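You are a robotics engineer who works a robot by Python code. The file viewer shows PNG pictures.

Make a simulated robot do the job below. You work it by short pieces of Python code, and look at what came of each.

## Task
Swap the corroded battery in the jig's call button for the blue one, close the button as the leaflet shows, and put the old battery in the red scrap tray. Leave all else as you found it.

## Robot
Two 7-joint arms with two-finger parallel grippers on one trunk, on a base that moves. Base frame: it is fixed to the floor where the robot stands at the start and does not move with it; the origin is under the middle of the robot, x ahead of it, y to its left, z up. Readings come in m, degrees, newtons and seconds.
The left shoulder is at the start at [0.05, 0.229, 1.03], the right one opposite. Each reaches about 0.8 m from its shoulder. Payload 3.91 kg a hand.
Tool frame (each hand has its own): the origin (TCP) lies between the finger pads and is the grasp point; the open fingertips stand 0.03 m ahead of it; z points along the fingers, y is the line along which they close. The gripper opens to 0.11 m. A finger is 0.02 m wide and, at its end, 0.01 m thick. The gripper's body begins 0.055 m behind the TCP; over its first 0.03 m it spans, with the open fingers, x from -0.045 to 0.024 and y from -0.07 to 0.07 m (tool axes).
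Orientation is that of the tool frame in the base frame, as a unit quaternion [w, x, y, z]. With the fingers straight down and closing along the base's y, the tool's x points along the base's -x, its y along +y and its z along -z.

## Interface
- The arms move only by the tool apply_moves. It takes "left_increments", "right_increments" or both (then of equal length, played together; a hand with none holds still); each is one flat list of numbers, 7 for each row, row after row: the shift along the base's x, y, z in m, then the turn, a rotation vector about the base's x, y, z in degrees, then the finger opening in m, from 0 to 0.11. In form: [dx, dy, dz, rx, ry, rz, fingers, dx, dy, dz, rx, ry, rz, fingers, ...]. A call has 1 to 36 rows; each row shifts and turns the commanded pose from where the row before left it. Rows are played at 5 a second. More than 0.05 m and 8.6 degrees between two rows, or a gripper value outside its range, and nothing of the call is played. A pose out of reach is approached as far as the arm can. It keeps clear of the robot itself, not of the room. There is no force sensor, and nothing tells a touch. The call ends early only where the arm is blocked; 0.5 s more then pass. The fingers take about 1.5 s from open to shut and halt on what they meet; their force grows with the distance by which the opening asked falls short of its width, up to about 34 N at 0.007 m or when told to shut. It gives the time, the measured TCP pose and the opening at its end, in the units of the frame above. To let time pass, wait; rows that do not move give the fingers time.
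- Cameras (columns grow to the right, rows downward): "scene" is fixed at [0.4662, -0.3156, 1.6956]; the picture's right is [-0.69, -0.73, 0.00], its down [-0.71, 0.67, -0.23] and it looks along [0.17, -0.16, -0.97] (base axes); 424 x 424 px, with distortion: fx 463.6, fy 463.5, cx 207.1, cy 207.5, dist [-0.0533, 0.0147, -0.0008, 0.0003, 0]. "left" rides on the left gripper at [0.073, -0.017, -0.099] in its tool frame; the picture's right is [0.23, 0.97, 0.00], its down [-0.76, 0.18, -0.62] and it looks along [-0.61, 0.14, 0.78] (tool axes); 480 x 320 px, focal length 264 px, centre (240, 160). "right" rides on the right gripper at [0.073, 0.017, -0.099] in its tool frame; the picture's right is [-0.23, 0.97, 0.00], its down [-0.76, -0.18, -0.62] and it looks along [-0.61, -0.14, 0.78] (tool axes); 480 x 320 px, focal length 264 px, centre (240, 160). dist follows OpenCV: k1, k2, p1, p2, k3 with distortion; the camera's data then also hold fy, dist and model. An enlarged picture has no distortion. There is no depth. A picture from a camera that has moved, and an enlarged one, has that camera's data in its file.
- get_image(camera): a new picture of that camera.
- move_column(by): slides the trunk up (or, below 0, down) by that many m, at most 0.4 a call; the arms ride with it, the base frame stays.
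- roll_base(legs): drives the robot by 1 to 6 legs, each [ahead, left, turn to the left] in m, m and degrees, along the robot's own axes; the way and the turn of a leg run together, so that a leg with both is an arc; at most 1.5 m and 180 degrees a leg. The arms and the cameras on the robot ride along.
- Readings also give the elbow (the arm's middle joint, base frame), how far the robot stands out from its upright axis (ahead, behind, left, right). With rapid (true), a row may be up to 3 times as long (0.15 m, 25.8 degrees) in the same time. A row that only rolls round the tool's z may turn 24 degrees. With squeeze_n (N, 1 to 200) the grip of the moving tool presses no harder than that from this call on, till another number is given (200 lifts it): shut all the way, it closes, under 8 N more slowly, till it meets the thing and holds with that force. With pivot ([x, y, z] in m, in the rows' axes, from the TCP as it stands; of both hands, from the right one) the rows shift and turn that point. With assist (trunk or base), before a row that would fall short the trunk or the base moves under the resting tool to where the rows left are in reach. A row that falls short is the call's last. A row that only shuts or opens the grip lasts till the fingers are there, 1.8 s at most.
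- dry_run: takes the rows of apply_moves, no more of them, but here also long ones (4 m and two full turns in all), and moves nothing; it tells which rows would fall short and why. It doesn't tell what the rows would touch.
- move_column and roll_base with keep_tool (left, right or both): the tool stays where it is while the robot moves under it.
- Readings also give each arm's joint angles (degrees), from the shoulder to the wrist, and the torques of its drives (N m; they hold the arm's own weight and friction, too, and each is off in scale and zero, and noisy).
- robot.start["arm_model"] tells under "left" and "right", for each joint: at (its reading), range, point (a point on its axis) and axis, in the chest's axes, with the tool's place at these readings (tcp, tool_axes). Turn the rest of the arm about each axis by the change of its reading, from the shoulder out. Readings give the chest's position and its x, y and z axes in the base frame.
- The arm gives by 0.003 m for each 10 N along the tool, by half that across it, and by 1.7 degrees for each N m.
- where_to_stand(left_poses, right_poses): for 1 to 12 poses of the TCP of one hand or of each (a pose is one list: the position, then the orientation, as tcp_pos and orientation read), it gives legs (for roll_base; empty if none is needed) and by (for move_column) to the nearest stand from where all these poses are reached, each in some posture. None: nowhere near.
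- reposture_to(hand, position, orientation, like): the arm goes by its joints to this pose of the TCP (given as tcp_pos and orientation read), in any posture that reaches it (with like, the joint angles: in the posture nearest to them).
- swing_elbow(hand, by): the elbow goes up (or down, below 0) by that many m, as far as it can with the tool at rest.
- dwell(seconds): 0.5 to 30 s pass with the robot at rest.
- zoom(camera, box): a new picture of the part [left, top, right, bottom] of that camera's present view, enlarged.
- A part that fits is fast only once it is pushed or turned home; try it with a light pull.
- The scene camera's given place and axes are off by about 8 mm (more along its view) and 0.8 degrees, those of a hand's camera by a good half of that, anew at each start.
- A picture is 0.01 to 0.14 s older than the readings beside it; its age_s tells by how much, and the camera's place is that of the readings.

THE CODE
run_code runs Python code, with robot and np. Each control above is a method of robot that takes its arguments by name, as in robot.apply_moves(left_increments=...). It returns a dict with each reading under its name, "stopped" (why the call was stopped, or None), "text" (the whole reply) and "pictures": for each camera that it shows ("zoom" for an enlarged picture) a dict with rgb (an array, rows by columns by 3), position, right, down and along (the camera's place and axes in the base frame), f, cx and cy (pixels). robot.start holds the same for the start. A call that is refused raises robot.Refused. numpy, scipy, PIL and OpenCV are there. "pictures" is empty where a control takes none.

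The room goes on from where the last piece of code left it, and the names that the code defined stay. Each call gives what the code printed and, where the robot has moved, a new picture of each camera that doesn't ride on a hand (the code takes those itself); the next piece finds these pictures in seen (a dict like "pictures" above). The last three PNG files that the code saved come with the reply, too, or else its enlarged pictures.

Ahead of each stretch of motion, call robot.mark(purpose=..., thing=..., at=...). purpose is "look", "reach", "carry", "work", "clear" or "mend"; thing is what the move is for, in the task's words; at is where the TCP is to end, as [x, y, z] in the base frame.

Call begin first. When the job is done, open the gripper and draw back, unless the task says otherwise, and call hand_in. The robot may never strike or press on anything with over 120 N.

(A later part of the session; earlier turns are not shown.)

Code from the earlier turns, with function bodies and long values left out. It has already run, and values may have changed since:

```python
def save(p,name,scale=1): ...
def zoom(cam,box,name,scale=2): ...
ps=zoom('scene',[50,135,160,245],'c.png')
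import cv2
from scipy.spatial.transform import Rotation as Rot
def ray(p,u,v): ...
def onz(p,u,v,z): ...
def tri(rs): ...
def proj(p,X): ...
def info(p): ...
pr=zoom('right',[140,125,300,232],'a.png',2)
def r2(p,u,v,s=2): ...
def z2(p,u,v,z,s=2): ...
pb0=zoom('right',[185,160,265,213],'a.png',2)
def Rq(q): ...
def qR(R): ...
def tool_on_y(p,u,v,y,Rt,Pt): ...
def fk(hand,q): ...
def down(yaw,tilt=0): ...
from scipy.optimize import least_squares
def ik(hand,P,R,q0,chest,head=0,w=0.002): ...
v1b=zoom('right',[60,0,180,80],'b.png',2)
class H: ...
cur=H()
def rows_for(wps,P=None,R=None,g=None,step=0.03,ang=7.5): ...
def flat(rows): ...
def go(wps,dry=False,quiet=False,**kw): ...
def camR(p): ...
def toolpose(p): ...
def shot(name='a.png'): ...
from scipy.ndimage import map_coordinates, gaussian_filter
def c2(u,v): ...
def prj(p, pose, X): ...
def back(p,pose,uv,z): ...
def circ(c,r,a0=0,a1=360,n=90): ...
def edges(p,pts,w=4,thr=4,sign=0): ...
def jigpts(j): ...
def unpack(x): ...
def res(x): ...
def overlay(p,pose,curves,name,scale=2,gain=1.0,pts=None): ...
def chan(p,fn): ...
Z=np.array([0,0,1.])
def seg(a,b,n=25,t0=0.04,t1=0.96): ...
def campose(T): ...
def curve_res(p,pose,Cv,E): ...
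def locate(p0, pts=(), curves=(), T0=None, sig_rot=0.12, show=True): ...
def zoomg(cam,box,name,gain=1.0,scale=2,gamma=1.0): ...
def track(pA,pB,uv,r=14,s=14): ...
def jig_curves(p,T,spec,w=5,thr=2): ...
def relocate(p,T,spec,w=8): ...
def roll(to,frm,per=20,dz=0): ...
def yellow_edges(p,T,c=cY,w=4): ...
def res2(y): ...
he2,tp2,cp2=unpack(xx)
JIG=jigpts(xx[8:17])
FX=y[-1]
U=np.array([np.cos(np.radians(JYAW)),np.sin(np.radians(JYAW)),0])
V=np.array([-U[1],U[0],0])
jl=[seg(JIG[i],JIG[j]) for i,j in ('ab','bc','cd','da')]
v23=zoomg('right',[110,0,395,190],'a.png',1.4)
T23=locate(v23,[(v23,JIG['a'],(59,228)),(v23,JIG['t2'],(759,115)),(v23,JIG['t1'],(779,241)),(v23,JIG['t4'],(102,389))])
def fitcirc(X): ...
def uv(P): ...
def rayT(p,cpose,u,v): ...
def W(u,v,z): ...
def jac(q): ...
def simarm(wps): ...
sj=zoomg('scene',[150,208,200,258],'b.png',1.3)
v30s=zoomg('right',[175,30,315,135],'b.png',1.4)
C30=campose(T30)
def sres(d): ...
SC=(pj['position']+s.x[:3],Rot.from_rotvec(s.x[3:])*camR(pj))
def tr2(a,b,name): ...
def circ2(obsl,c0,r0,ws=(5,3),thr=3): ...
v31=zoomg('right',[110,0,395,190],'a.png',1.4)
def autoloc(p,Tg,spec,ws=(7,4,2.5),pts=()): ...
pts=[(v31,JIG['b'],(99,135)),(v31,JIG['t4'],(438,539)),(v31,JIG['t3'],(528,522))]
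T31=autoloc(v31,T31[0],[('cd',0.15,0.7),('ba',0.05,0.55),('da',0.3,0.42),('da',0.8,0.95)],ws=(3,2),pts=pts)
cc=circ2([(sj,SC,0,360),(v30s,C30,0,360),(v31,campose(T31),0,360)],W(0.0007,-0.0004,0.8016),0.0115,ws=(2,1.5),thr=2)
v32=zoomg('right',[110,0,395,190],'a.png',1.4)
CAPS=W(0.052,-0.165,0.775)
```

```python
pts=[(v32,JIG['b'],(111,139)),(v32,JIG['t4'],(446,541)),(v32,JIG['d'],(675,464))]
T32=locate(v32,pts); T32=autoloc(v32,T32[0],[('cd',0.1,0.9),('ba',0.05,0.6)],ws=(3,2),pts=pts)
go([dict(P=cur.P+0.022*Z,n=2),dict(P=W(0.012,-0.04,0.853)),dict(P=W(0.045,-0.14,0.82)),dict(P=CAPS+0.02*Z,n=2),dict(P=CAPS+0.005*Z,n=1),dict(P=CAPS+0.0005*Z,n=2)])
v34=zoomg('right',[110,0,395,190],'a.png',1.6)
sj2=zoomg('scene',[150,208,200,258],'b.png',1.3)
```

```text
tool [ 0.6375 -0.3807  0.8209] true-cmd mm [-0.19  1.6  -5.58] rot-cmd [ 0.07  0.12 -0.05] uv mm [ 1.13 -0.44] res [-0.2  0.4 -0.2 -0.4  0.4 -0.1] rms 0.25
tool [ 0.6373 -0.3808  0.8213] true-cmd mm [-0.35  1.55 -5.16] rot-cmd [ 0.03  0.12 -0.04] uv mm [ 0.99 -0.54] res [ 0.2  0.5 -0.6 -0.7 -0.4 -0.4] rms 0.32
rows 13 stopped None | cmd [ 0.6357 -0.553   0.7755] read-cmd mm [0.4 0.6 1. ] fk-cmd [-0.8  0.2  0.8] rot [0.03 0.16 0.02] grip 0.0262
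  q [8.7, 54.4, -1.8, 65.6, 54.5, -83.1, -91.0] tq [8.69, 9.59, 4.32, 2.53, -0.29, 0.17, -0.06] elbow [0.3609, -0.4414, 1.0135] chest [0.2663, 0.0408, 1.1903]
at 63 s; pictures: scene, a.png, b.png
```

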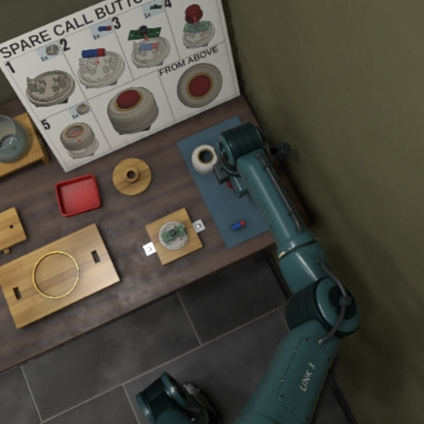

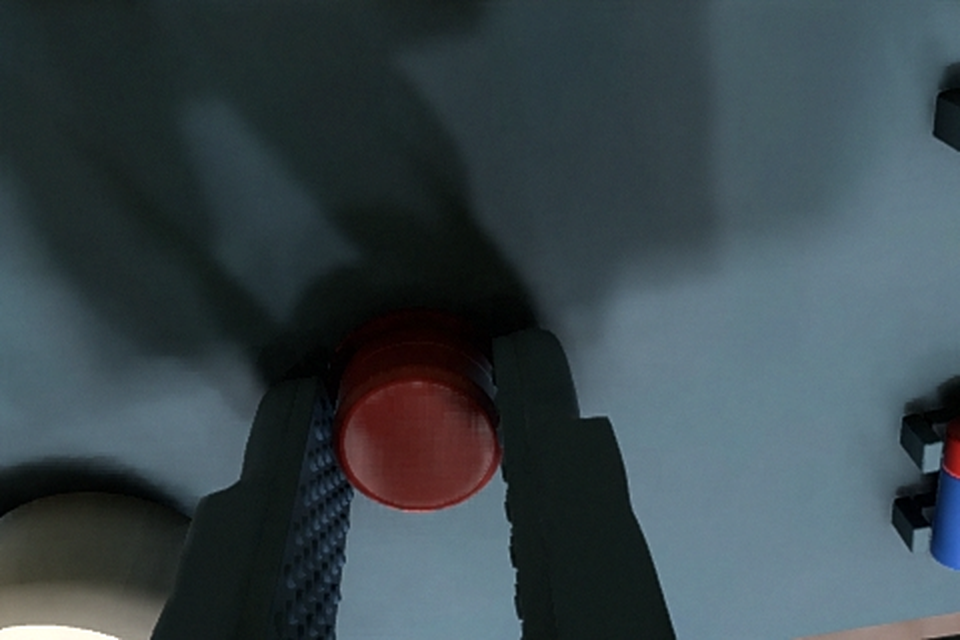

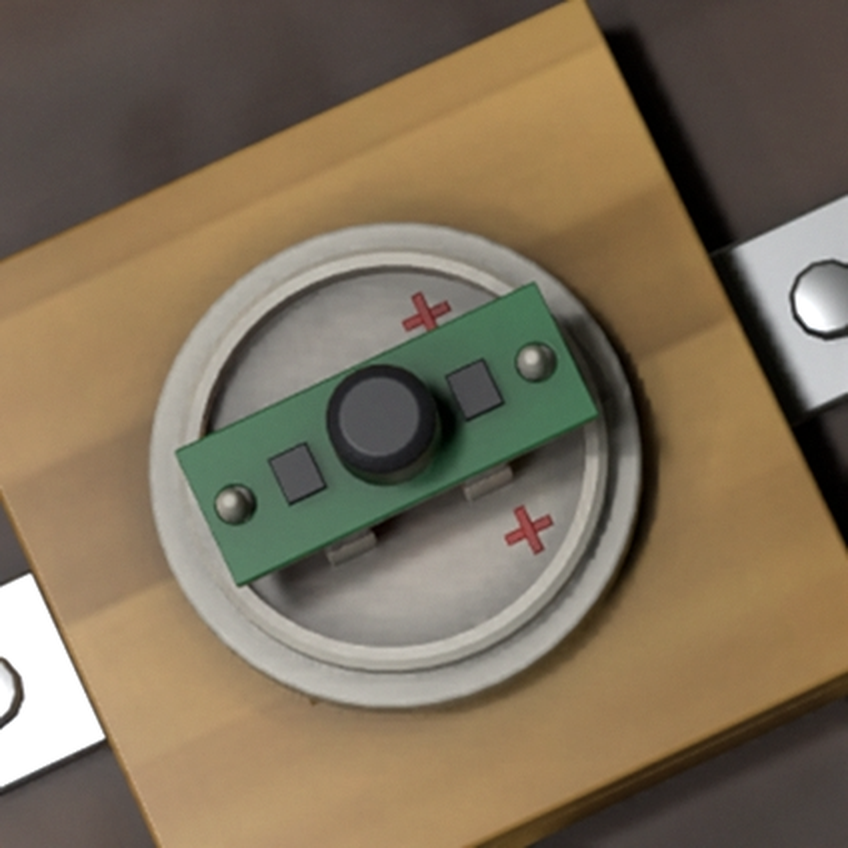

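```python
vb1=zoomg('right',[345,100,435,180],'c.png',1.5); Tb1=toolpose(vb1); rb1=cur.a; Pb1=cur.P.copy()
go([dict(P=CAPS-0.0012*Z,n=1)])
robot.mark(purpose='clear',thing="red cap",at=list(map(float,CAPS+0.03*Z)))
go([dict(g=0.038,n=1)])
v35=robot.zoom(camera='right',box=[110,0,395,190])['pictures']['zoom']; P_capmat=cur.P.copy()
robot.mark(purpose='reach',thing="circuit board",at=list(map(float,W(0,0,0.812))))
go([dict(P=CAPS+0.025*Z,n=2),dict(P=W(0.04,-0.125,0.828)),dict(P=W(0.008,-0.025,0.842),g=0.032),dict(P=W(0.001,-0.001,0.836),R=down(73.5),g=0.03,n=2)])
v36=zoomg('right',[110,0,395,190],'a.png',1.4)
v36s=zoomg('right',[175,35,315,140],'b.png',1.4)
```

```text
rows 1 stopped None | cmd [ 0.6357 -0.553   0.7738] read-cmd mm [0.2 0.6 2.4] fk-cmd [-1.  -0.4  2.2] rot [0.03 0.16 0.02] grip 0.0262
  q [8.7, 54.3, -1.8, 65.5, 54.5, -83.0, -91.1] tq [8.15, 9.07, 3.86, 2.02, -0.24, 0.17, -0.07] elbow [0.3609, -0.4414, 1.0135] chest [0.266, 0.04, 1.1906]
rows 1 stopped None | cmd [ 0.6357 -0.553   0.7738] read-cmd mm [-0.2 -1.  -1.6] fk-cmd [-0.7 -0.5 -0.6] rot [0.03 0.16 0.02] grip 0.0376
  q [8.7, 54.2, -1.9, 65.3, 54.4, -82.7, -91.1] tq [8.59, 10.26, 5.08, 3.44, -0.14, -0.03, 0.01] elbow [0.3613, -0.4423, 1.0138] chest [0.2665, 0.0399, 1.19]
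rows 10 stopped None | cmd [ 0.6372 -0.3812  0.836 ] read-cmd mm [-0.1  0.7  1. ] fk-cmd [0.4 0.9 0.9] rot [-0.18 -0.14  0.08] grip 0.0317
  q [2.2, 51.3, -3.4, 104.1, 51.9, -98.2, -60.8] tq [7.62, 7.27, 5.65, 4.1, -0.08, -0.15, 0.0] elbow [0.344, -0.4321, 0.9961] chest [0.2678, 0.0397, 1.1896]
at 67 s; pictures: scene, c.png, a.png, b.png
```

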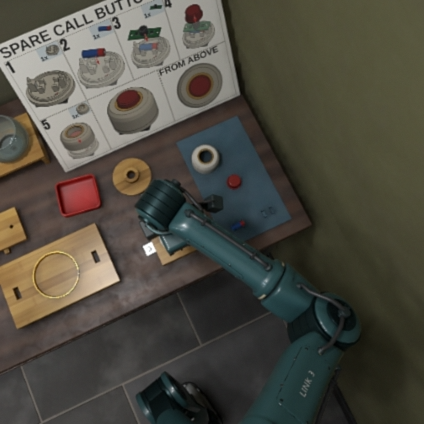

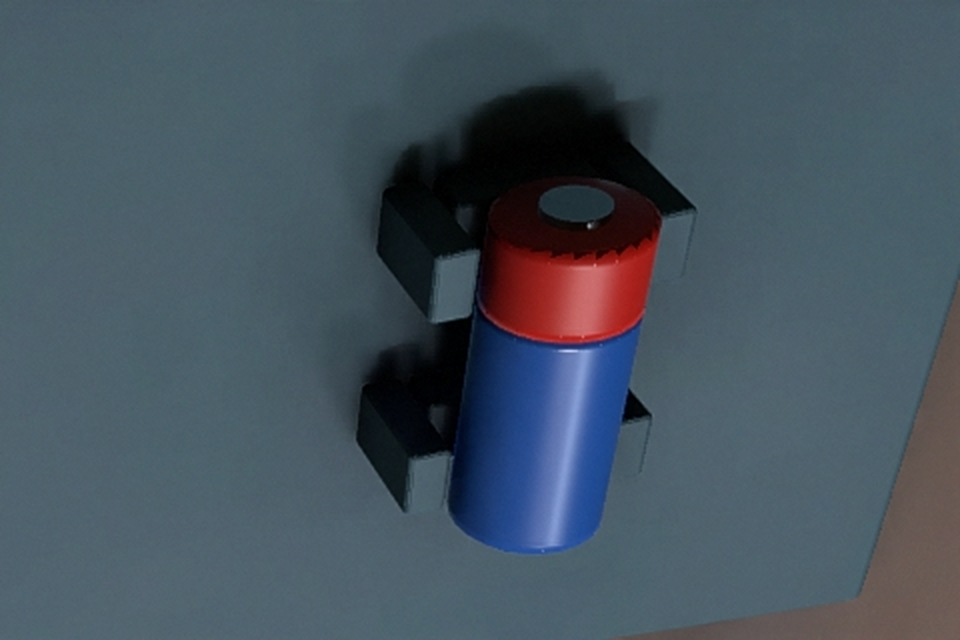

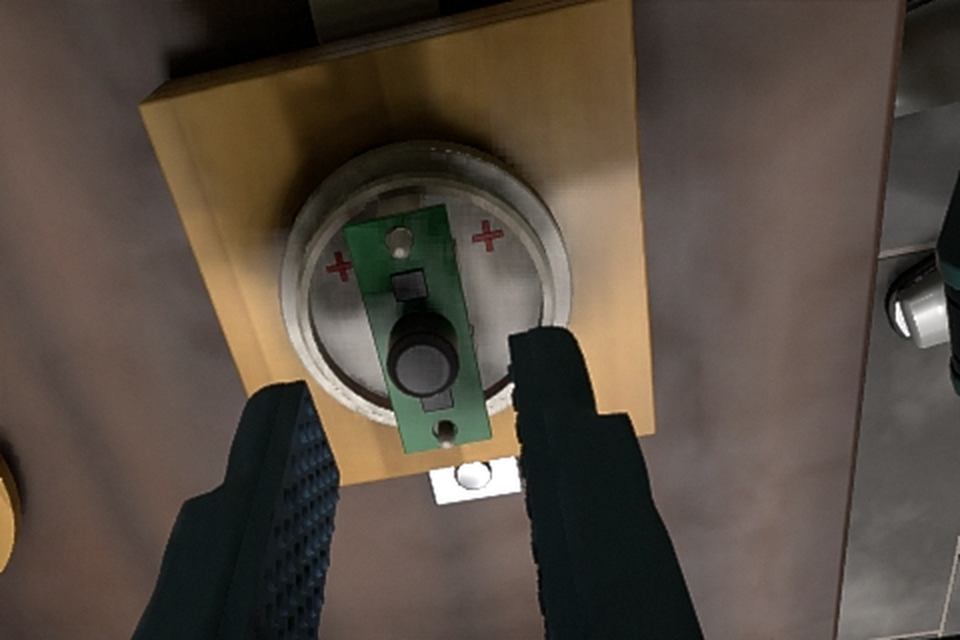

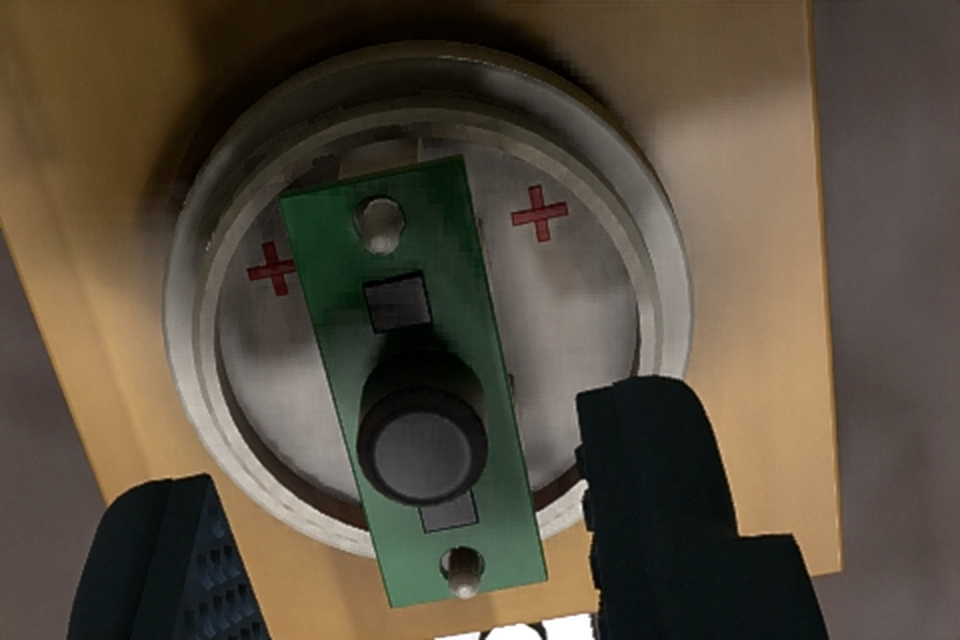

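```python
pts=[(v36,JIG['b'],(137,106)),(v36,JIG['t4'],(437,505)),(v36,JIG['d'],(655,433))]
T36=locate(v36,pts); T36=autoloc(v36,T36[0],[('cd',0.2,0.9),('ba',0.05,0.7),('da',0.62,0.85)],ws=(3,2),pts=pts); C36=campose(T36)
bd=[tr2((sj2,SC,536,282),(v36s,C36,278,198),'board far-right'),tr2((sj2,SC,600,415),(v36s,C36,463,154),'board near-right'),tr2((sj2,SC,240,587),(v36s,C36,548,581),'board near-left'),tr2((sj2,SC,176,453),(v36s,C36,390,608),'board far-left')]
tr2((sj2,SC,529,530),(v36s,C36,540,213),'plus n'); tr2((sj2,SC,426,317),(v36s,C36,274,268),'plus f')
pinR=tr2((sj2,SC,534,357),(v36s,C36,384,242),'pin R'); pinL=tr2((sj2,SC,231,499),(v36s,C36,467,590),'pin L')
sw=tr2((sj2,SC,379,413),(v36s,C36,423,451),'switch')
print(uv(np.mean(bd,0)),np.mean(bd,0)[2]); d=(bd[2]+bd[3]-bd[0]-bd[1])/2; print('len',np.linalg.norm(d),'yaw',np.degrees(np.arctan2(d[1],d[0])),'pins yaw',np.degrees(np.arctan2(*(pinL-pinR)[1::-1])))
```

```text
tool [ 0.6368 -0.38    0.8363] true-cmd mm [-0.41  1.18  0.32] rot-cmd [-0.2  -0.27  0.11] uv mm [0.25 0.  ] res [-0.1  0.1  0.1 -0.1  0.1 -0. ] rms 0.09
tool [ 0.6367 -0.3801  0.8367] true-cmd mm [-0.5   1.12  0.74] rot-cmd [-0.24 -0.28  0.12] uv mm [ 0.18 -0.08] res [ 0.5  0.3  0.  -0.5 -0.4 -0.3] rms 0.22
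board far-right [  9.32 -23.82] 0.7819 [0.0003, 0.0003]
board near-right [ -8.42 -24.12] 0.7816 [0.0004, 0.0004]
board near-left [-8.83 22.67] 0.7822 [0.0002, 0.0002]
board far-left [ 9.07 23.03] 0.7816 [0.0001, 0.0001]
plus n [-14.25 -11.09] 0.7643 [0.0003, 0.0003]
plus f [ 15.   -10.56] 0.7629 [0.0002, 0.0002]
pin R [ -0.05 -19.78] 0.7878 [0.0004, 0.0004]
pin L [-0.08 19.25] 0.7868 [0.0005, 0.0005]
switch [ 0.55 -0.6 ] 0.7924 [0.0007, 0.0007]
[ 0.28 -0.56] 0.7818033586981916
len 0.046818071488393884 yaw 72.62903892220777 pins yaw 72.26304467220108
at 67 s; pictures: none, as the robot has not moved
```

```python
go([dict(P=cur.P+0.0005*U-0.0008*V-0.0222*Z,R=down(72.6),g=0.022,n=3)])
v37=zoomg('right',[110,0,395,190],'a.png',1.4)
def feat(pA,pB,TA,Tguess,Xs,r=12,s=10):
    # find known 3D points of picture A in picture B by warping A over their plane
    out=[]
    CA,CB=campose(TA),campose(Tguess)
    A=cv2.cvtColor(cv2.resize(pA['rgb'],None,fx=2,fy=2,interpolation=cv2.INTER_CUBIC),cv2.COLOR_RGB2GRAY).astype(np.float32)
    B=cv2.cvtColor(cv2.resize(pB['rgb'],None,fx=2,fy=2,interpolation=cv2.INTER_CUBIC),cv2.COLOR_RGB2GRAY).astype(np.float32)
    for X in Xs:
        q=prj(pB,CB,X)*2-0.5; u,v=int(round(q[0])),int(round(q[1]))
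        if u-r-s<0 or v-r-s<0 or u+r+s>=B.shape[1] or v+r+s>=B.shape[0]: continue
        gu,gv=np.meshgrid(np.arange(-r,r+1),np.arange(-r,r+1))
        Xp=back(pB,CB,(np.c_[q[0]+gu.ravel(),q[1]+gv.ravel()]+0.5)/2,X[2]); qa=prj(pA,CA,Xp)*2-0.5
        Tm=map_coordinates(A,[qa[:,1],qa[:,0]],order=1,mode='nearest').reshape(2*r+1,2*r+1).astype(np.float32)
        M=cv2.matchTemplate(B[v-r-s:v+r+s+1,u-r-s:u+r+s+1],Tm,cv2.TM_CCOEFF_NORMED)
        j,i=np.unravel_index(M.argmax(),M.shape)
        if not(0<i<2*s and 0<j<2*s) or M.max()<0.7: continue
        di=0.5*(M[j,i-1]-M[j,i+1])/(M[j,i-1]-2*M[j,i]+M[j,i+1]); dj=0.5*(M[j-1,i]-M[j+1,i])/(M[j-1,i]-2*M[j,i]+M[j+1,i])
        out.append((pB,X,(u+i-s+di,v+j-s+dj)))
    return out
def loc72(p,Tg=None,spec=(('cd',0.2,0.8),('ba',0.05,0.5)),Xs=None):
    T=Tg or (cur.P+np.array([-0.0004,0.0011,0]),toolpose(p)[1])
    Xs=Xs or [JIG['b'],JIG['d'],JIG['t4']]
    pts=feat(v36,p,T36,T,Xs,s=16); print(len(pts),'pts')
    T=locate(p,pts,T0=T,show=False)
    return autoloc(p,T[0],list(spec),ws=(3,2),pts=pts)
T37=loc72(v37)
overlay(v37,campose(T37),jl+[np.array(bd)],'a.png',gain=1.5);
```

```text
rows 3 stopped None | cmd [ 0.6374 -0.3821  0.8138] read-cmd mm [-1.3 -0.7 -0.4] fk-cmd [-0.9 -0.4 -0.8] rot [-0.09 -0.07  0.25] grip 0.0226
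  q [1.1, 49.2, -3.8, 101.4, 49.4, -95.6, -62.0] tq [7.83, 7.51, 5.21, 4.13, -0.17, -0.1, 0.01] elbow [0.338, -0.4224, 0.9833] chest [0.2678, 0.0396, 1.1895]
2 pts
tool [ 0.6356 -0.3827  0.8129] true-cmd mm [-1.85 -0.55 -0.94] rot-cmd [-0.14 -0.14  0.17] uv mm [-0.09 -2.89] res [-0.2  0.1 -0.4 -0. ] rms 0.24
at 68 s; pictures: scene, a.png
```

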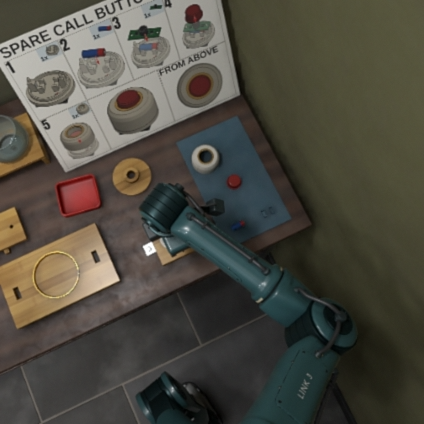

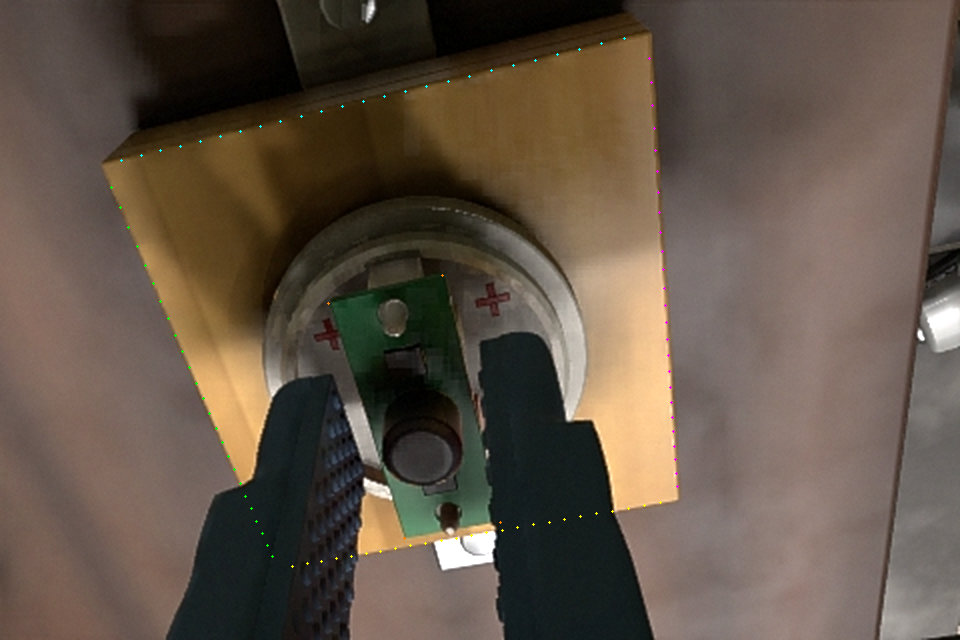

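```python
go([dict(P=cur.P+0.0004*U+0.002*V+0.0006*Z,g=0.018),dict(g=0.0)],squeeze_n=12)
v38=zoomg('right',[110,0,395,190],'a.png',1.4); v38s=robot.zoom(camera='right',box=[175,65,315,170])['pictures']['zoom']
T38=loc72(v38,Xs=[JIG['b'],JIG['d'],JIG['t4']]); P_board=cur.P.copy()
BRD=W(0.022,-0.122,0.7725)
robot.mark(purpose='carry',thing="circuit board",at=list(map(float,BRD)))
go([dict(P=cur.P+0.004*Z,n=2)])
v39=zoomg('right',[110,0,395,190],'b.png',1.4); v39s=zoomg('right',[175,65,315,170],'c.png',1.6)
T39=loc72(v39)
```

```text
rows 2 stopped None | cmd [ 0.6384 -0.3804  0.8144] read-cmd mm [-1.7  0.7  0.5] fk-cmd [-0.6  0.8  0.2] rot [-0.12 -0.23  0.25] grip 0.0117
  q [1.5, 49.1, -4.2, 101.8, 49.2, -95.9, -61.5] tq [7.79, 7.42, 5.41, 4.28, -0.12, -0.1, -0.03] elbow [0.3396, -0.4221, 0.9857] chest [0.2678, 0.0397, 1.1895]
3 pts
tool [ 0.6366 -0.3794  0.8144] true-cmd mm [-1.79  0.95 -0.04] rot-cmd [-0.14 -0.24  0.16] uv mm [-0.09  0.55] res [ 0.8 -0.5 -0.3  0.1  0.6  0.1] rms 0.27
rows 2 stopped None | cmd [ 0.6384 -0.3804  0.8184] read-cmd mm [-1.   1.4 -0.2] fk-cmd [-0.4  0.5 -0.5] rot [-0.12 -0.23  0.25] grip 0.0117
  q [1.7, 49.3, -4.0, 102.0, 49.6, -96.4, -61.4] tq [8.68, 7.81, 5.12, 3.58, -0.07, -0.11, 0.01] elbow [0.3408, -0.4251, 0.9904] chest [0.2678, 0.0397, 1.1895]
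3 pts
tool [ 0.6375 -0.3798  0.818 ] true-cmd mm [-0.96  0.55 -0.42] rot-cmd [-0.16 -0.12  0.17] uv mm [0.81 0.43] res [ 0.5 -0.4 -0.2 -0.2  1.8  0.4] rms 0.31
at 70 s; pictures: scene, a.png, b.png, c.png
```

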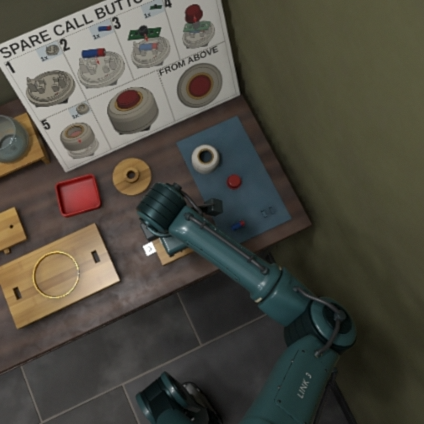

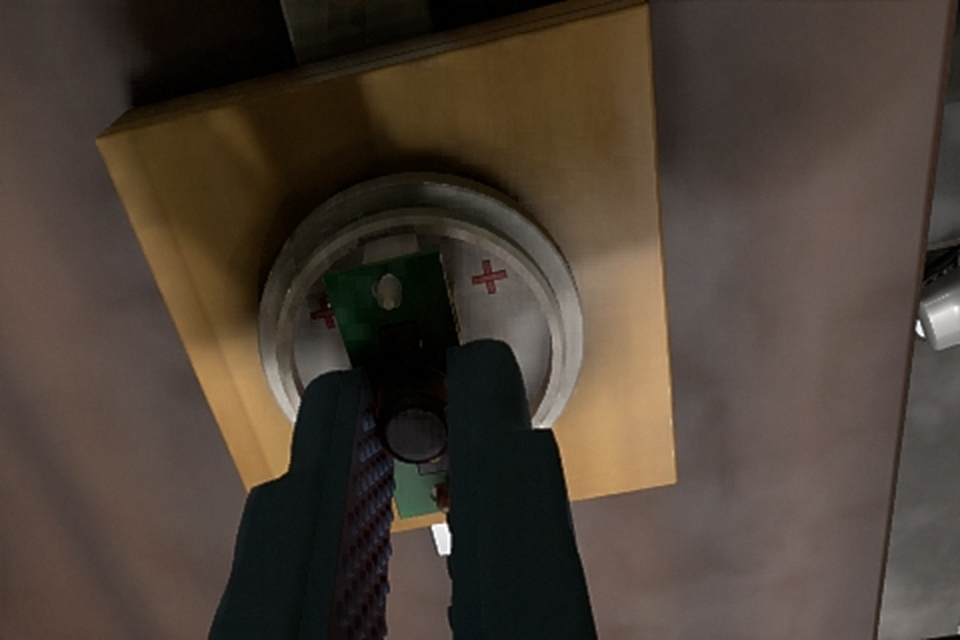

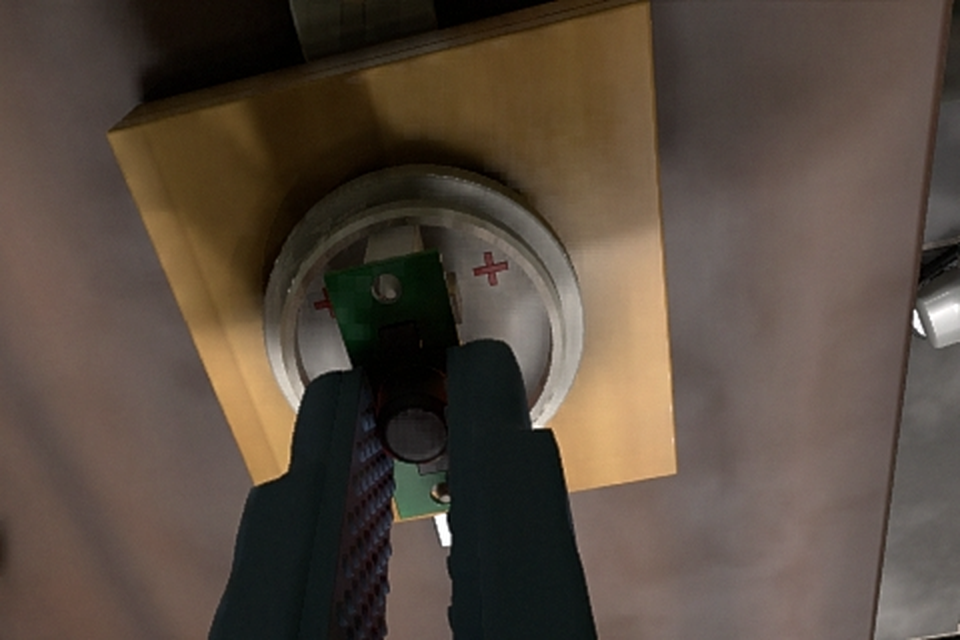

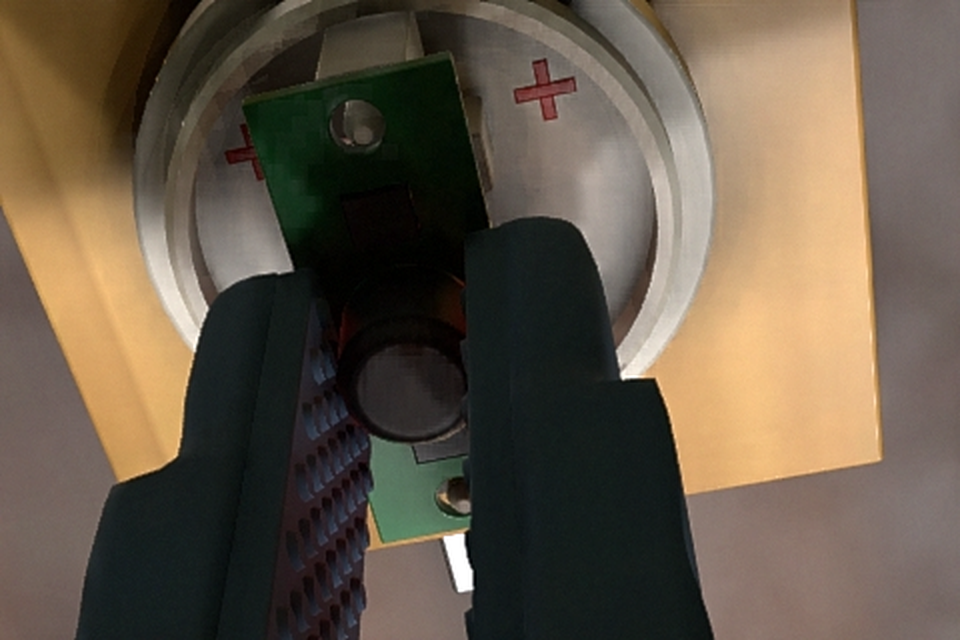

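```python
BRD=W(0.022,-0.124,0.7738)
go([dict(P=cur.P+0.014*Z,n=2),dict(P=W(0.005,-0.03,0.838)),dict(P=W(0.019,-0.105,0.815)),dict(P=BRD+0.02*Z,n=1),dict(P=BRD+0.005*Z,n=1),dict(P=BRD,n=2)])
v40=zoomg('right',[110,0,395,190],'a.png',1.6)
vb2=zoomg('right',[290,50,410,150],'c.png',1.5); rb2=cur.a
sj3=zoomg('scene',[150,208,200,258],'b.png',1.3)
```

```text
rows 11 stopped None | cmd [ 0.6196 -0.5048  0.7738] read-cmd mm [-0.3 -1.3  1. ] fk-cmd [ 0.2 -0.4  1.5] rot [-0.21 -0.3   0.15] grip 0.0117
  q [-2.1, 54.2, 1.9, 80.6, 54.5, -83.7, -81.9] tq [5.96, 8.15, 4.21, 2.69, -0.03, -0.06, -0.05] elbow [0.3262, -0.4413, 1.0079] chest [0.2676, 0.0399, 1.1896]
at 72 s; pictures: scene, a.png, c.png, b.png
```

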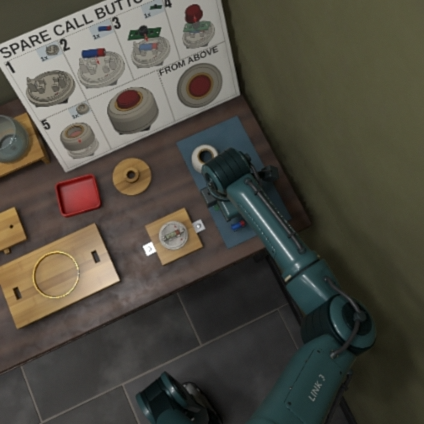

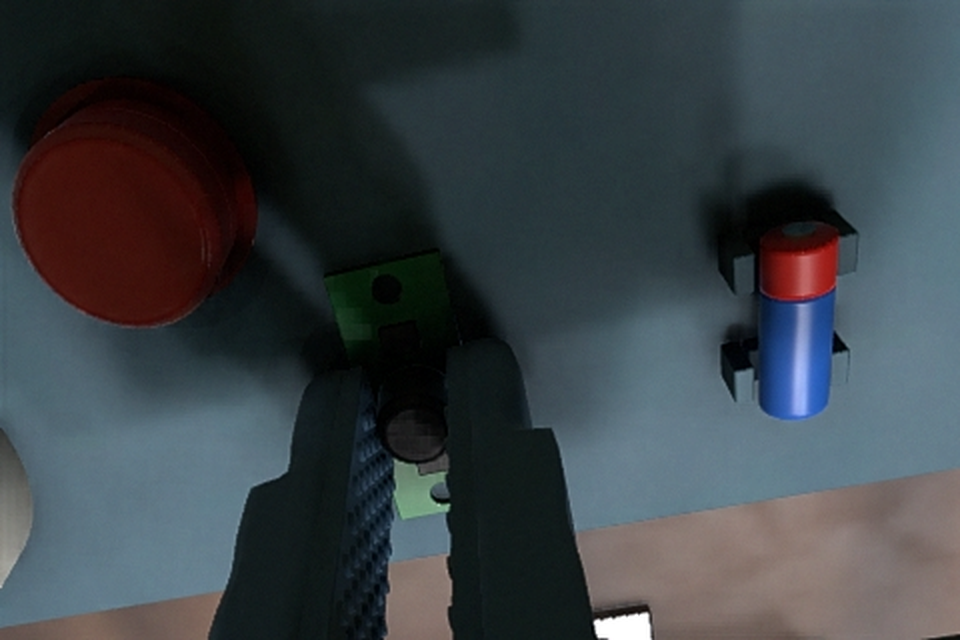

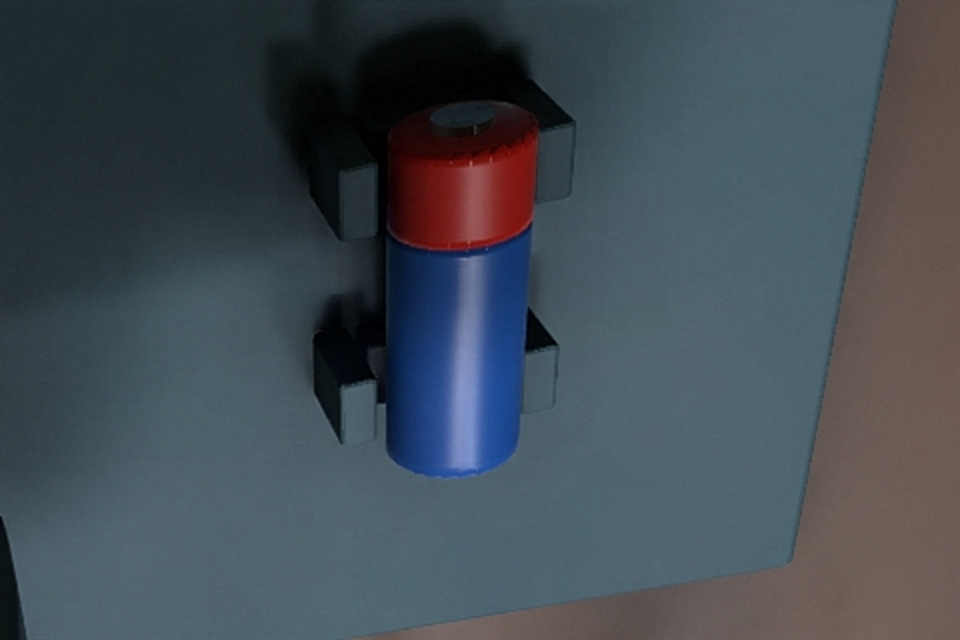

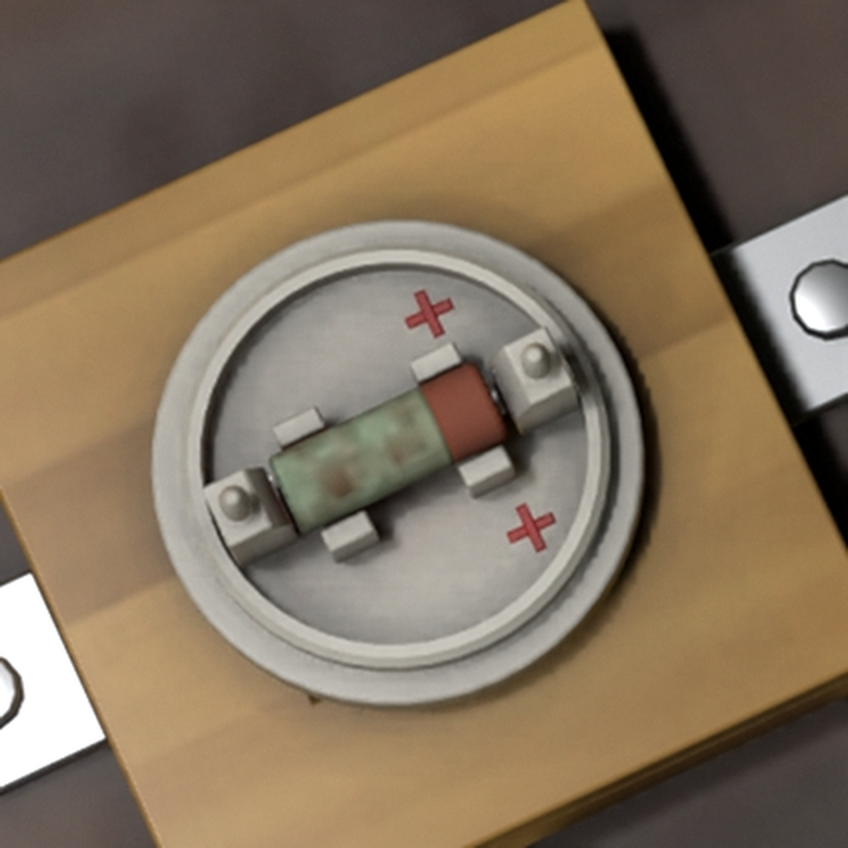

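```python
def avgpose(p,a):
    P_,R_=toolpose(p); R2=Rq(a['right_orientation']); return ((P_+np.array(a['right_tcp_pos']))/2,Rot.from_rotvec((R2*R_.inv()).as_rotvec()/2)*R_)
Tb=[avgpose(vb1,rb1),avgpose(vb2,rb2)]
# (su, width index, sv, length index, top?)
mo=[(0,vb1,(1,0,-1,1,1),(437,257)),(0,vb1,(1,1,-1,1,1),(480,249)),(0,vb1,(1,0,-1,0,1),(431,322)),(0,vb1,(1,0,1,0,1),(410,458)),(0,vb1,(1,1,1,0,1),(451,451)),(0,vb1,(1,0,1,1,1),(405,511)),(0,vb1,(-1,0,-1,1,1),(696,209)),(0,vb1,(-1,0,-1,0,1),(684,276)),(0,vb1,(-1,0,1,0,1),(652,414)),(0,vb1,(-1,0,1,1,1),(640,473)),(0,vb1,(1,0,-1,0,0),(377,250)),(0,vb1,(1,0,1,1,0),(356,438)),(0,vb1,(1,0,1,0,0),(362,386)),
(1,vb2,(1,0,-1,1,1),(339,169)),(1,vb2,(1,1,-1,1,1),(376,162)),(1,vb2,(1,0,-1,0,1),(340,240)),(1,vb2,(1,0,1,0,1),(341,386)),(1,vb2,(1,1,1,0,1),(375,380)),(1,vb2,(1,0,1,1,1),(342,443)),(1,vb2,(-1,0,-1,1,1),(576,122)),(1,vb2,(-1,0,-1,0,1),(571,197)),(1,vb2,(-1,0,1,0,1),(558,345)),(1,vb2,(-1,0,1,1,1),(553,406)),(1,vb2,(1,0,1,1,0),(313,390)),(1,vb2,(1,0,1,0,0),(313,337)),(1,vb2,(1,0,-1,0,0),(309,195)),
(2,pb0,(-1,0,-1,1,1),(676,315)),(2,pb0,(-1,0,-1,0,1),(722,316)),(2,pb0,(-1,0,1,0,1),(817,324)),(2,pb0,(-1,0,1,1,1),(862,325)),(2,pb0,(-1,0,-1,1,0),(677,267)),(2,pb0,(-1,0,1,1,0),(858,277)),
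(3,v1b,(1,0,-1,1,1),(651,130)),(3,v1b,(1,0,-1,0,1),(700,134)),(3,v1b,(1,0,1,0,1),(801,143)),(3,v1b,(1,0,1,1,1),(849,146))]
def mpt(m,k):
    su,wi,sv,li,top=k; a=m[2]; uu=U*np.cos(a)+V*np.sin(a); vv=np.cross(Z,uu)
    return W(m[0],m[1],m[7] if top else m[8])+su*m[3+wi]*uu+sv*m[5+li]*vv
def mposes(m): return [campose((Tb[i][0]+m[9+6*i:12+6*i],Rot.from_rotvec(m[12+6*i:15+6*i])*Tb[i][1])) for i in (0,1)]+[(cp2['0'][0]+m[21:24],cp2['0'][1]),(cp2['1'][0]+m[24:27],cp2['1'][1])]
def mres(m):
    ps=mposes(m); r=[]
    for i,p,k,q in mo: r+=list((prj(p,ps[i],mpt(m,k))-c2(*q))/0.8)
    MC=W(m[27],m[28],m[8])
    for p,pose,q in [(vb1,ps[0],(861,597)),(vb2,ps[1],(793,561)),(pr,ps[2],(821,273)),(v23,campose(T23),(936,442))]: r+=list((prj(p,pose,MC)-c2(*q))/0.8)
    for i in (0,1): r+=list(m[9+6*i:12+6*i]/0.0008)+list(m[12+6*i:15+6*i]/np.radians(0.1))
    return np.r_[r,m[21:27]/0.0005]
m0=np.r_[-0.036,-0.1296,0,0.0087,0.0057,0.006,0.012,0.7495,0.739,np.zeros(18),-0.07,-0.09]
s=least_squares(mres,m0,x_scale=1e-3,loss='soft_l1'); m=s.x; print(m[:9]*1e3,np.degrees(m[2]),m[9:]*1e3); print(np.round(s.fun,1))
MP=mposes(m)
X,e=tri([rayT(vb1,MP[0],576,204),rayT(vb2,MP[1],463,117)]); print('nub',uv(X),X[2],e)
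def cyl(c,ax,r,ts,n=48):
    ax=ax/np.linalg.norm(ax); e1=np.cross(ax,Z); e1/=np.linalg.norm(e1); e2=np.cross(e1,ax); t=np.linspace(0,2*np.pi,n,endpoint=False)
    return [c+ax*s_+r*(np.cos(t)[:,None]*e1+np.sin(t)[:,None]*e2) for s_ in ts]
cb=W(uv(X)[0]/1e3,m[1],X[2])
overlay(vb1,MP[0],cyl(cb,V,0.0051,[-0.0137,-0.006,0.0137]),'a.png',gain=1.8);overlay(vb2,MP[1],cyl(cb,V,0.0051,[-0.0137,-0.006,0.0137]),'b.png',gain=1.8);overlay(pb0,MP[2],cyl(cb,V,0.0051,[-0.0137,-0.006,0.0137]),'c.png',gain=1.8);
```

```text
[ -35.0421 -129.6717   -2.0656    8.4188    5.704     6.2652   11.8229
  748.9854  739.7465] -0.11835128667780916 [  0.8622  -1.7043  -0.3968   0.0964  -0.3138   0.1028   0.9149  -0.2518
   0.0393   0.2964   0.0928  -0.0443  -0.1652   0.3356  -0.3583   0.2687
   0.3967  -0.1141 -69.8233 -90.2498]
[ 0.9 -0.2 -0.2  0.1 -0.6 -0.4  1.4 -0.7 -0.3 -0.5 -0.   1.2  0.7 -0.1
 -0.9 -0.3  0.1  0.8 -0.2  0.  -0.4  0.8 -0.1  0.8 -0.1 -1.2 -0.2  0.8
  0.2  0.4 -0.4  0.2 -0.  -0.4  0.3 -0.6 -0.3  1.  -0.2  0.1 -0.6 -1.4
  0.2 -0.   0.4  0.1  0.5  0.8 -0.2 -2.1  0.4 -1.   1.  -0.2 -0.7  0.8
  0.9 -0.4 -0.3  0.6  0.1 -1.4 -0.1 -0.6  1.3 -0.3 -0.6 -0.2  0.8 -0.
 -0.7  0.6  0.2 -0.  -0.1  0.8 -0.9  2.1  1.   1.1  1.1 -2.1 -0.5  0.1
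 -0.2  0.1  1.1 -0.3  0.   0.2  0.1 -0.  -0.3  0.7 -0.7  0.5  0.8 -0.2]
nub [ -35.67 -143.37] 0.7484129922144165 [0.0, 0.0]
at 72 s; pictures: a.png, b.png, c.png
```

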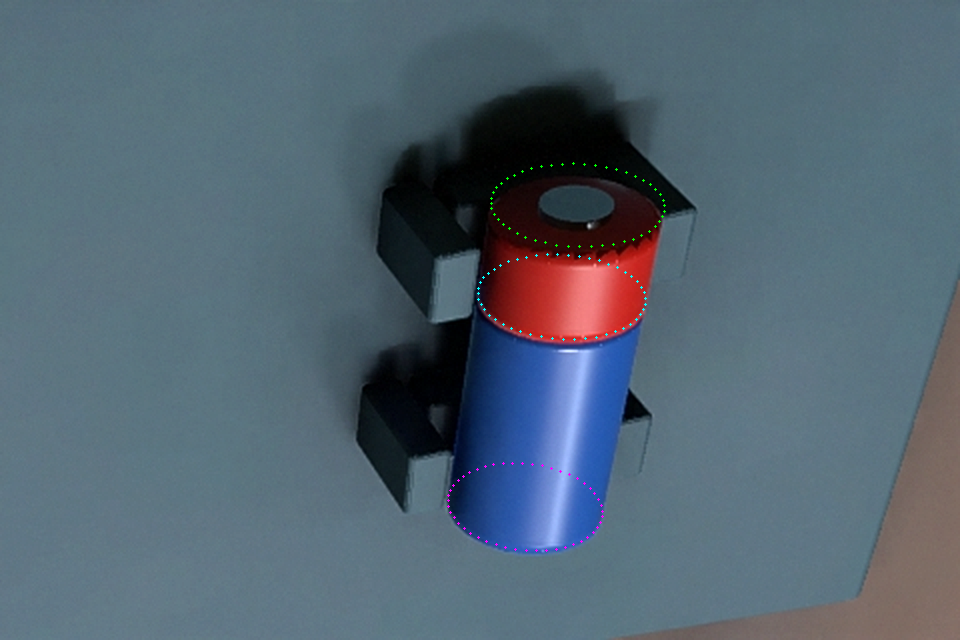

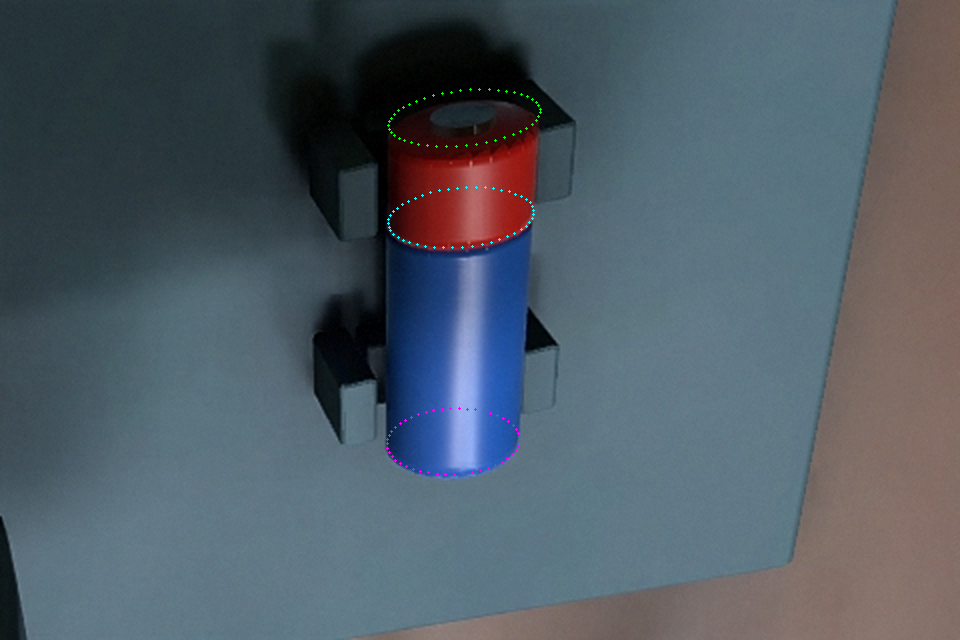

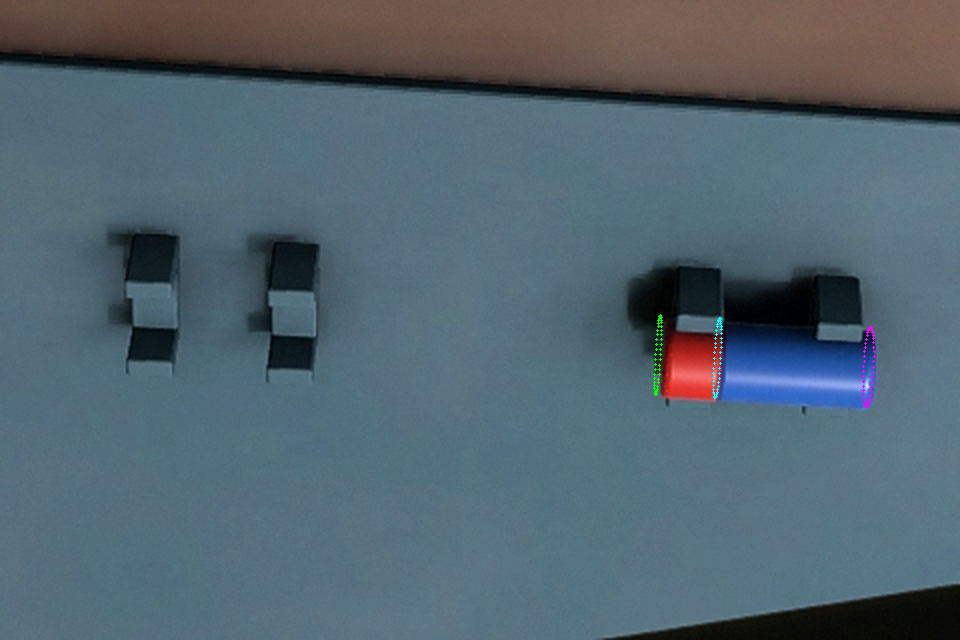

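```python
def sback(p,q,z): return back(p,SC,c2(*q),z)[0]
pR,pL=sback(sj3,(537,355),0.7872),sback(sj3,(233,499),0.7872); print(uv(pR),uv(pL),uv((pR+pL)/2),np.degrees(np.arctan2(*(pL-pR)[1::-1])))
print('prev',uv(sback(sj2,(534,357),0.7872)),uv(sback(sj2,(231,499),0.7872)))
for q in [(275,421),(316,405),(413,358),(453,341),(335,551),(377,531),(472,486),(514,466)]: print(q,uv(sback(sj3,q,0.773)))
TH=30
def tcp_for_corner(Pc,R): return np.array(Pc)-R.apply([FX-0.0097,0,0.0299])
def corner_of(T): return T[0]+T[1].apply([FX-0.0097,0,0.0299])
RB=down(72.4,TH)
Pold=tcp_for_corner(W(0.0005,-0.0006+0.0017,0.770),RB); Pnew=tcp_for_corner(W(-0.0355,-0.1297+0.0017,0.746),RB)
TR=sback(ps,(222,462),0.75); print('tray',TR,uv(TR),[uv(sback(ps,q,0.757)) for q in [(45,375),(335,297),(398,545),(100,628)]])
wps=[dict(P=BRD+0.025*Z),dict(P=Pold+0.03*Z,R=RB),dict(P=Pold),dict(P=Pold+0.04*Z),dict(P=tcp_for_corner([TR[0],TR[1],0.79],RB)),dict(P=tcp_for_corner([TR[0],TR[1],0.745],RB)),dict(P=tcp_for_corner([TR[0],TR[1],0.80],RB)),dict(P=Pnew+0.04*Z),dict(P=Pnew)]
print(Pold,Pnew); simarm(wps); go([dict(w,step=0.049) for w in wps],dry=True)
```

```text
[  0.58 -20.13] [ 0.24 19.09] [ 0.41 -0.52] 72.7230904057585
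prev [  0.51 -19.71] [ 0.34 19.3 ]
(275, 421) [ 9.38 11.02]
(316, 405) [9.05 5.81]
(413, 358) [ 9.29 -6.97]
(453, 341) [  9.12 -12.13]
(335, 551) [-7.91 10.97]
(377, 531) [-7.86  5.49]
(472, 486) [-7.77 -6.93]
(514, 466) [ -7.71 -12.44]
tray [ 0.8402 -0.2922  0.75  ] [167.09 145.77] [array([208.46, 179.61]), array([195.06,  98.99]), array([122.35, 110.03]), array([135.51, 191.74])]
[ 0.6395 -0.3725  0.8005] [ 0.5658 -0.4844  0.7765]
[ -3.  56.   4.  84.  56. -87. -80.] [ 0.326 -0.447  1.017] v -0.327 u 0.447
[  16.   46.  -27.  103.   25. -115.  -51.] [ 0.395 -0.407  0.982] v -0.267 u 0.5
[  15.   45.  -28.   99.   23. -111.  -51.] [ 0.392 -0.4    0.975] v -0.261 u 0.496
[  17.   46.  -26.  104.   26. -117.  -51.] [ 0.396 -0.408  0.984] v -0.268 u 0.502
[ 56.  13. -42.  37.  14. -99. -61.] [ 0.578 -0.245  1.032] v -0.057 u 0.626
[ 59.   7. -43.  19.  13. -87. -61.] [ 0.589 -0.213  1.042] v -0.023 u 0.626
[  56.   13.  -41.   39.   14. -101.  -61.] [ 0.578 -0.249  1.033] v -0.061 u 0.626
[ -9.  66. -12. 105.  37. -95. -52.] [ 0.314 -0.471  1.058] v -0.352 u 0.443
[ -7.  61. -17.  99.  32. -92. -53.] [ 0.316 -0.459  1.035] v -0.34 u 0.441
24 every row is in reach
at 72 s; pictures: scene
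```

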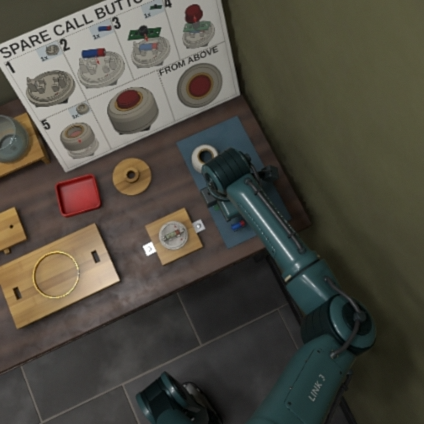

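```python
robot.mark(purpose='clear',thing="circuit board",at=list(map(float,BRD+0.025*Z)))
go([dict(g=0.024,n=1)])
v41=zoomg('right',[110,0,395,190],'c.png',1.6); P_brdmat=cur.P.copy(); R_brdmat=cur.R; r41=cur.a
robot.mark(purpose='reach',thing="corroded battery",at=list(map(float,Pold)))
go([dict(P=BRD+0.025*Z,n=2),dict(P=W(0.017,-0.09,0.825),R=down(72.5,8),n=2),dict(P=W(0.004,-0.012,0.832),R=down(72.6,25),n=3),dict(P=Pold+0.02*Z,R=down(72.6,TH),g=0.022,n=2)])
v42=zoomg('right',[110,0,395,190],'a.png',1.4)
v42s=zoomg('right',[175,50,315,155],'b.png',1.4)
```

```text
rows 1 stopped None | cmd [ 0.6196 -0.5048  0.7738] read-cmd mm [-1.5  0.8 -0.8] fk-cmd [-0.5 -0.1 -0.5] rot [ 0.16 -0.02  0.15] grip 0.0241
  q [-1.8, 54.1, 1.6, 80.1, 54.7, -83.9, -82.1] tq [7.1, 9.82, 5.67, 3.49, -0.13, -0.14, -0.03] elbow [0.3305, -0.4386, 1.0045] chest [0.2678, 0.0397, 1.1895]
rows 9 stopped None | cmd [ 0.6395 -0.3725  0.8205] read-cmd mm [0.  0.8 2.2] fk-cmd [ 1.8 -0.3  1.3] rot [-0.09  0.04  0.21] grip 0.0265
  q [16.4, 45.5, -27.5, 101.3, 24.5, -114.1, -51.5] tq [10.23, 5.34, 4.99, 3.87, -0.44, -0.3, -0.01] elbow [0.3964, -0.4055, 0.9806] chest [0.2678, 0.0397, 1.1892]
at 76 s; pictures: scene, c.png, a.png, b.png
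```

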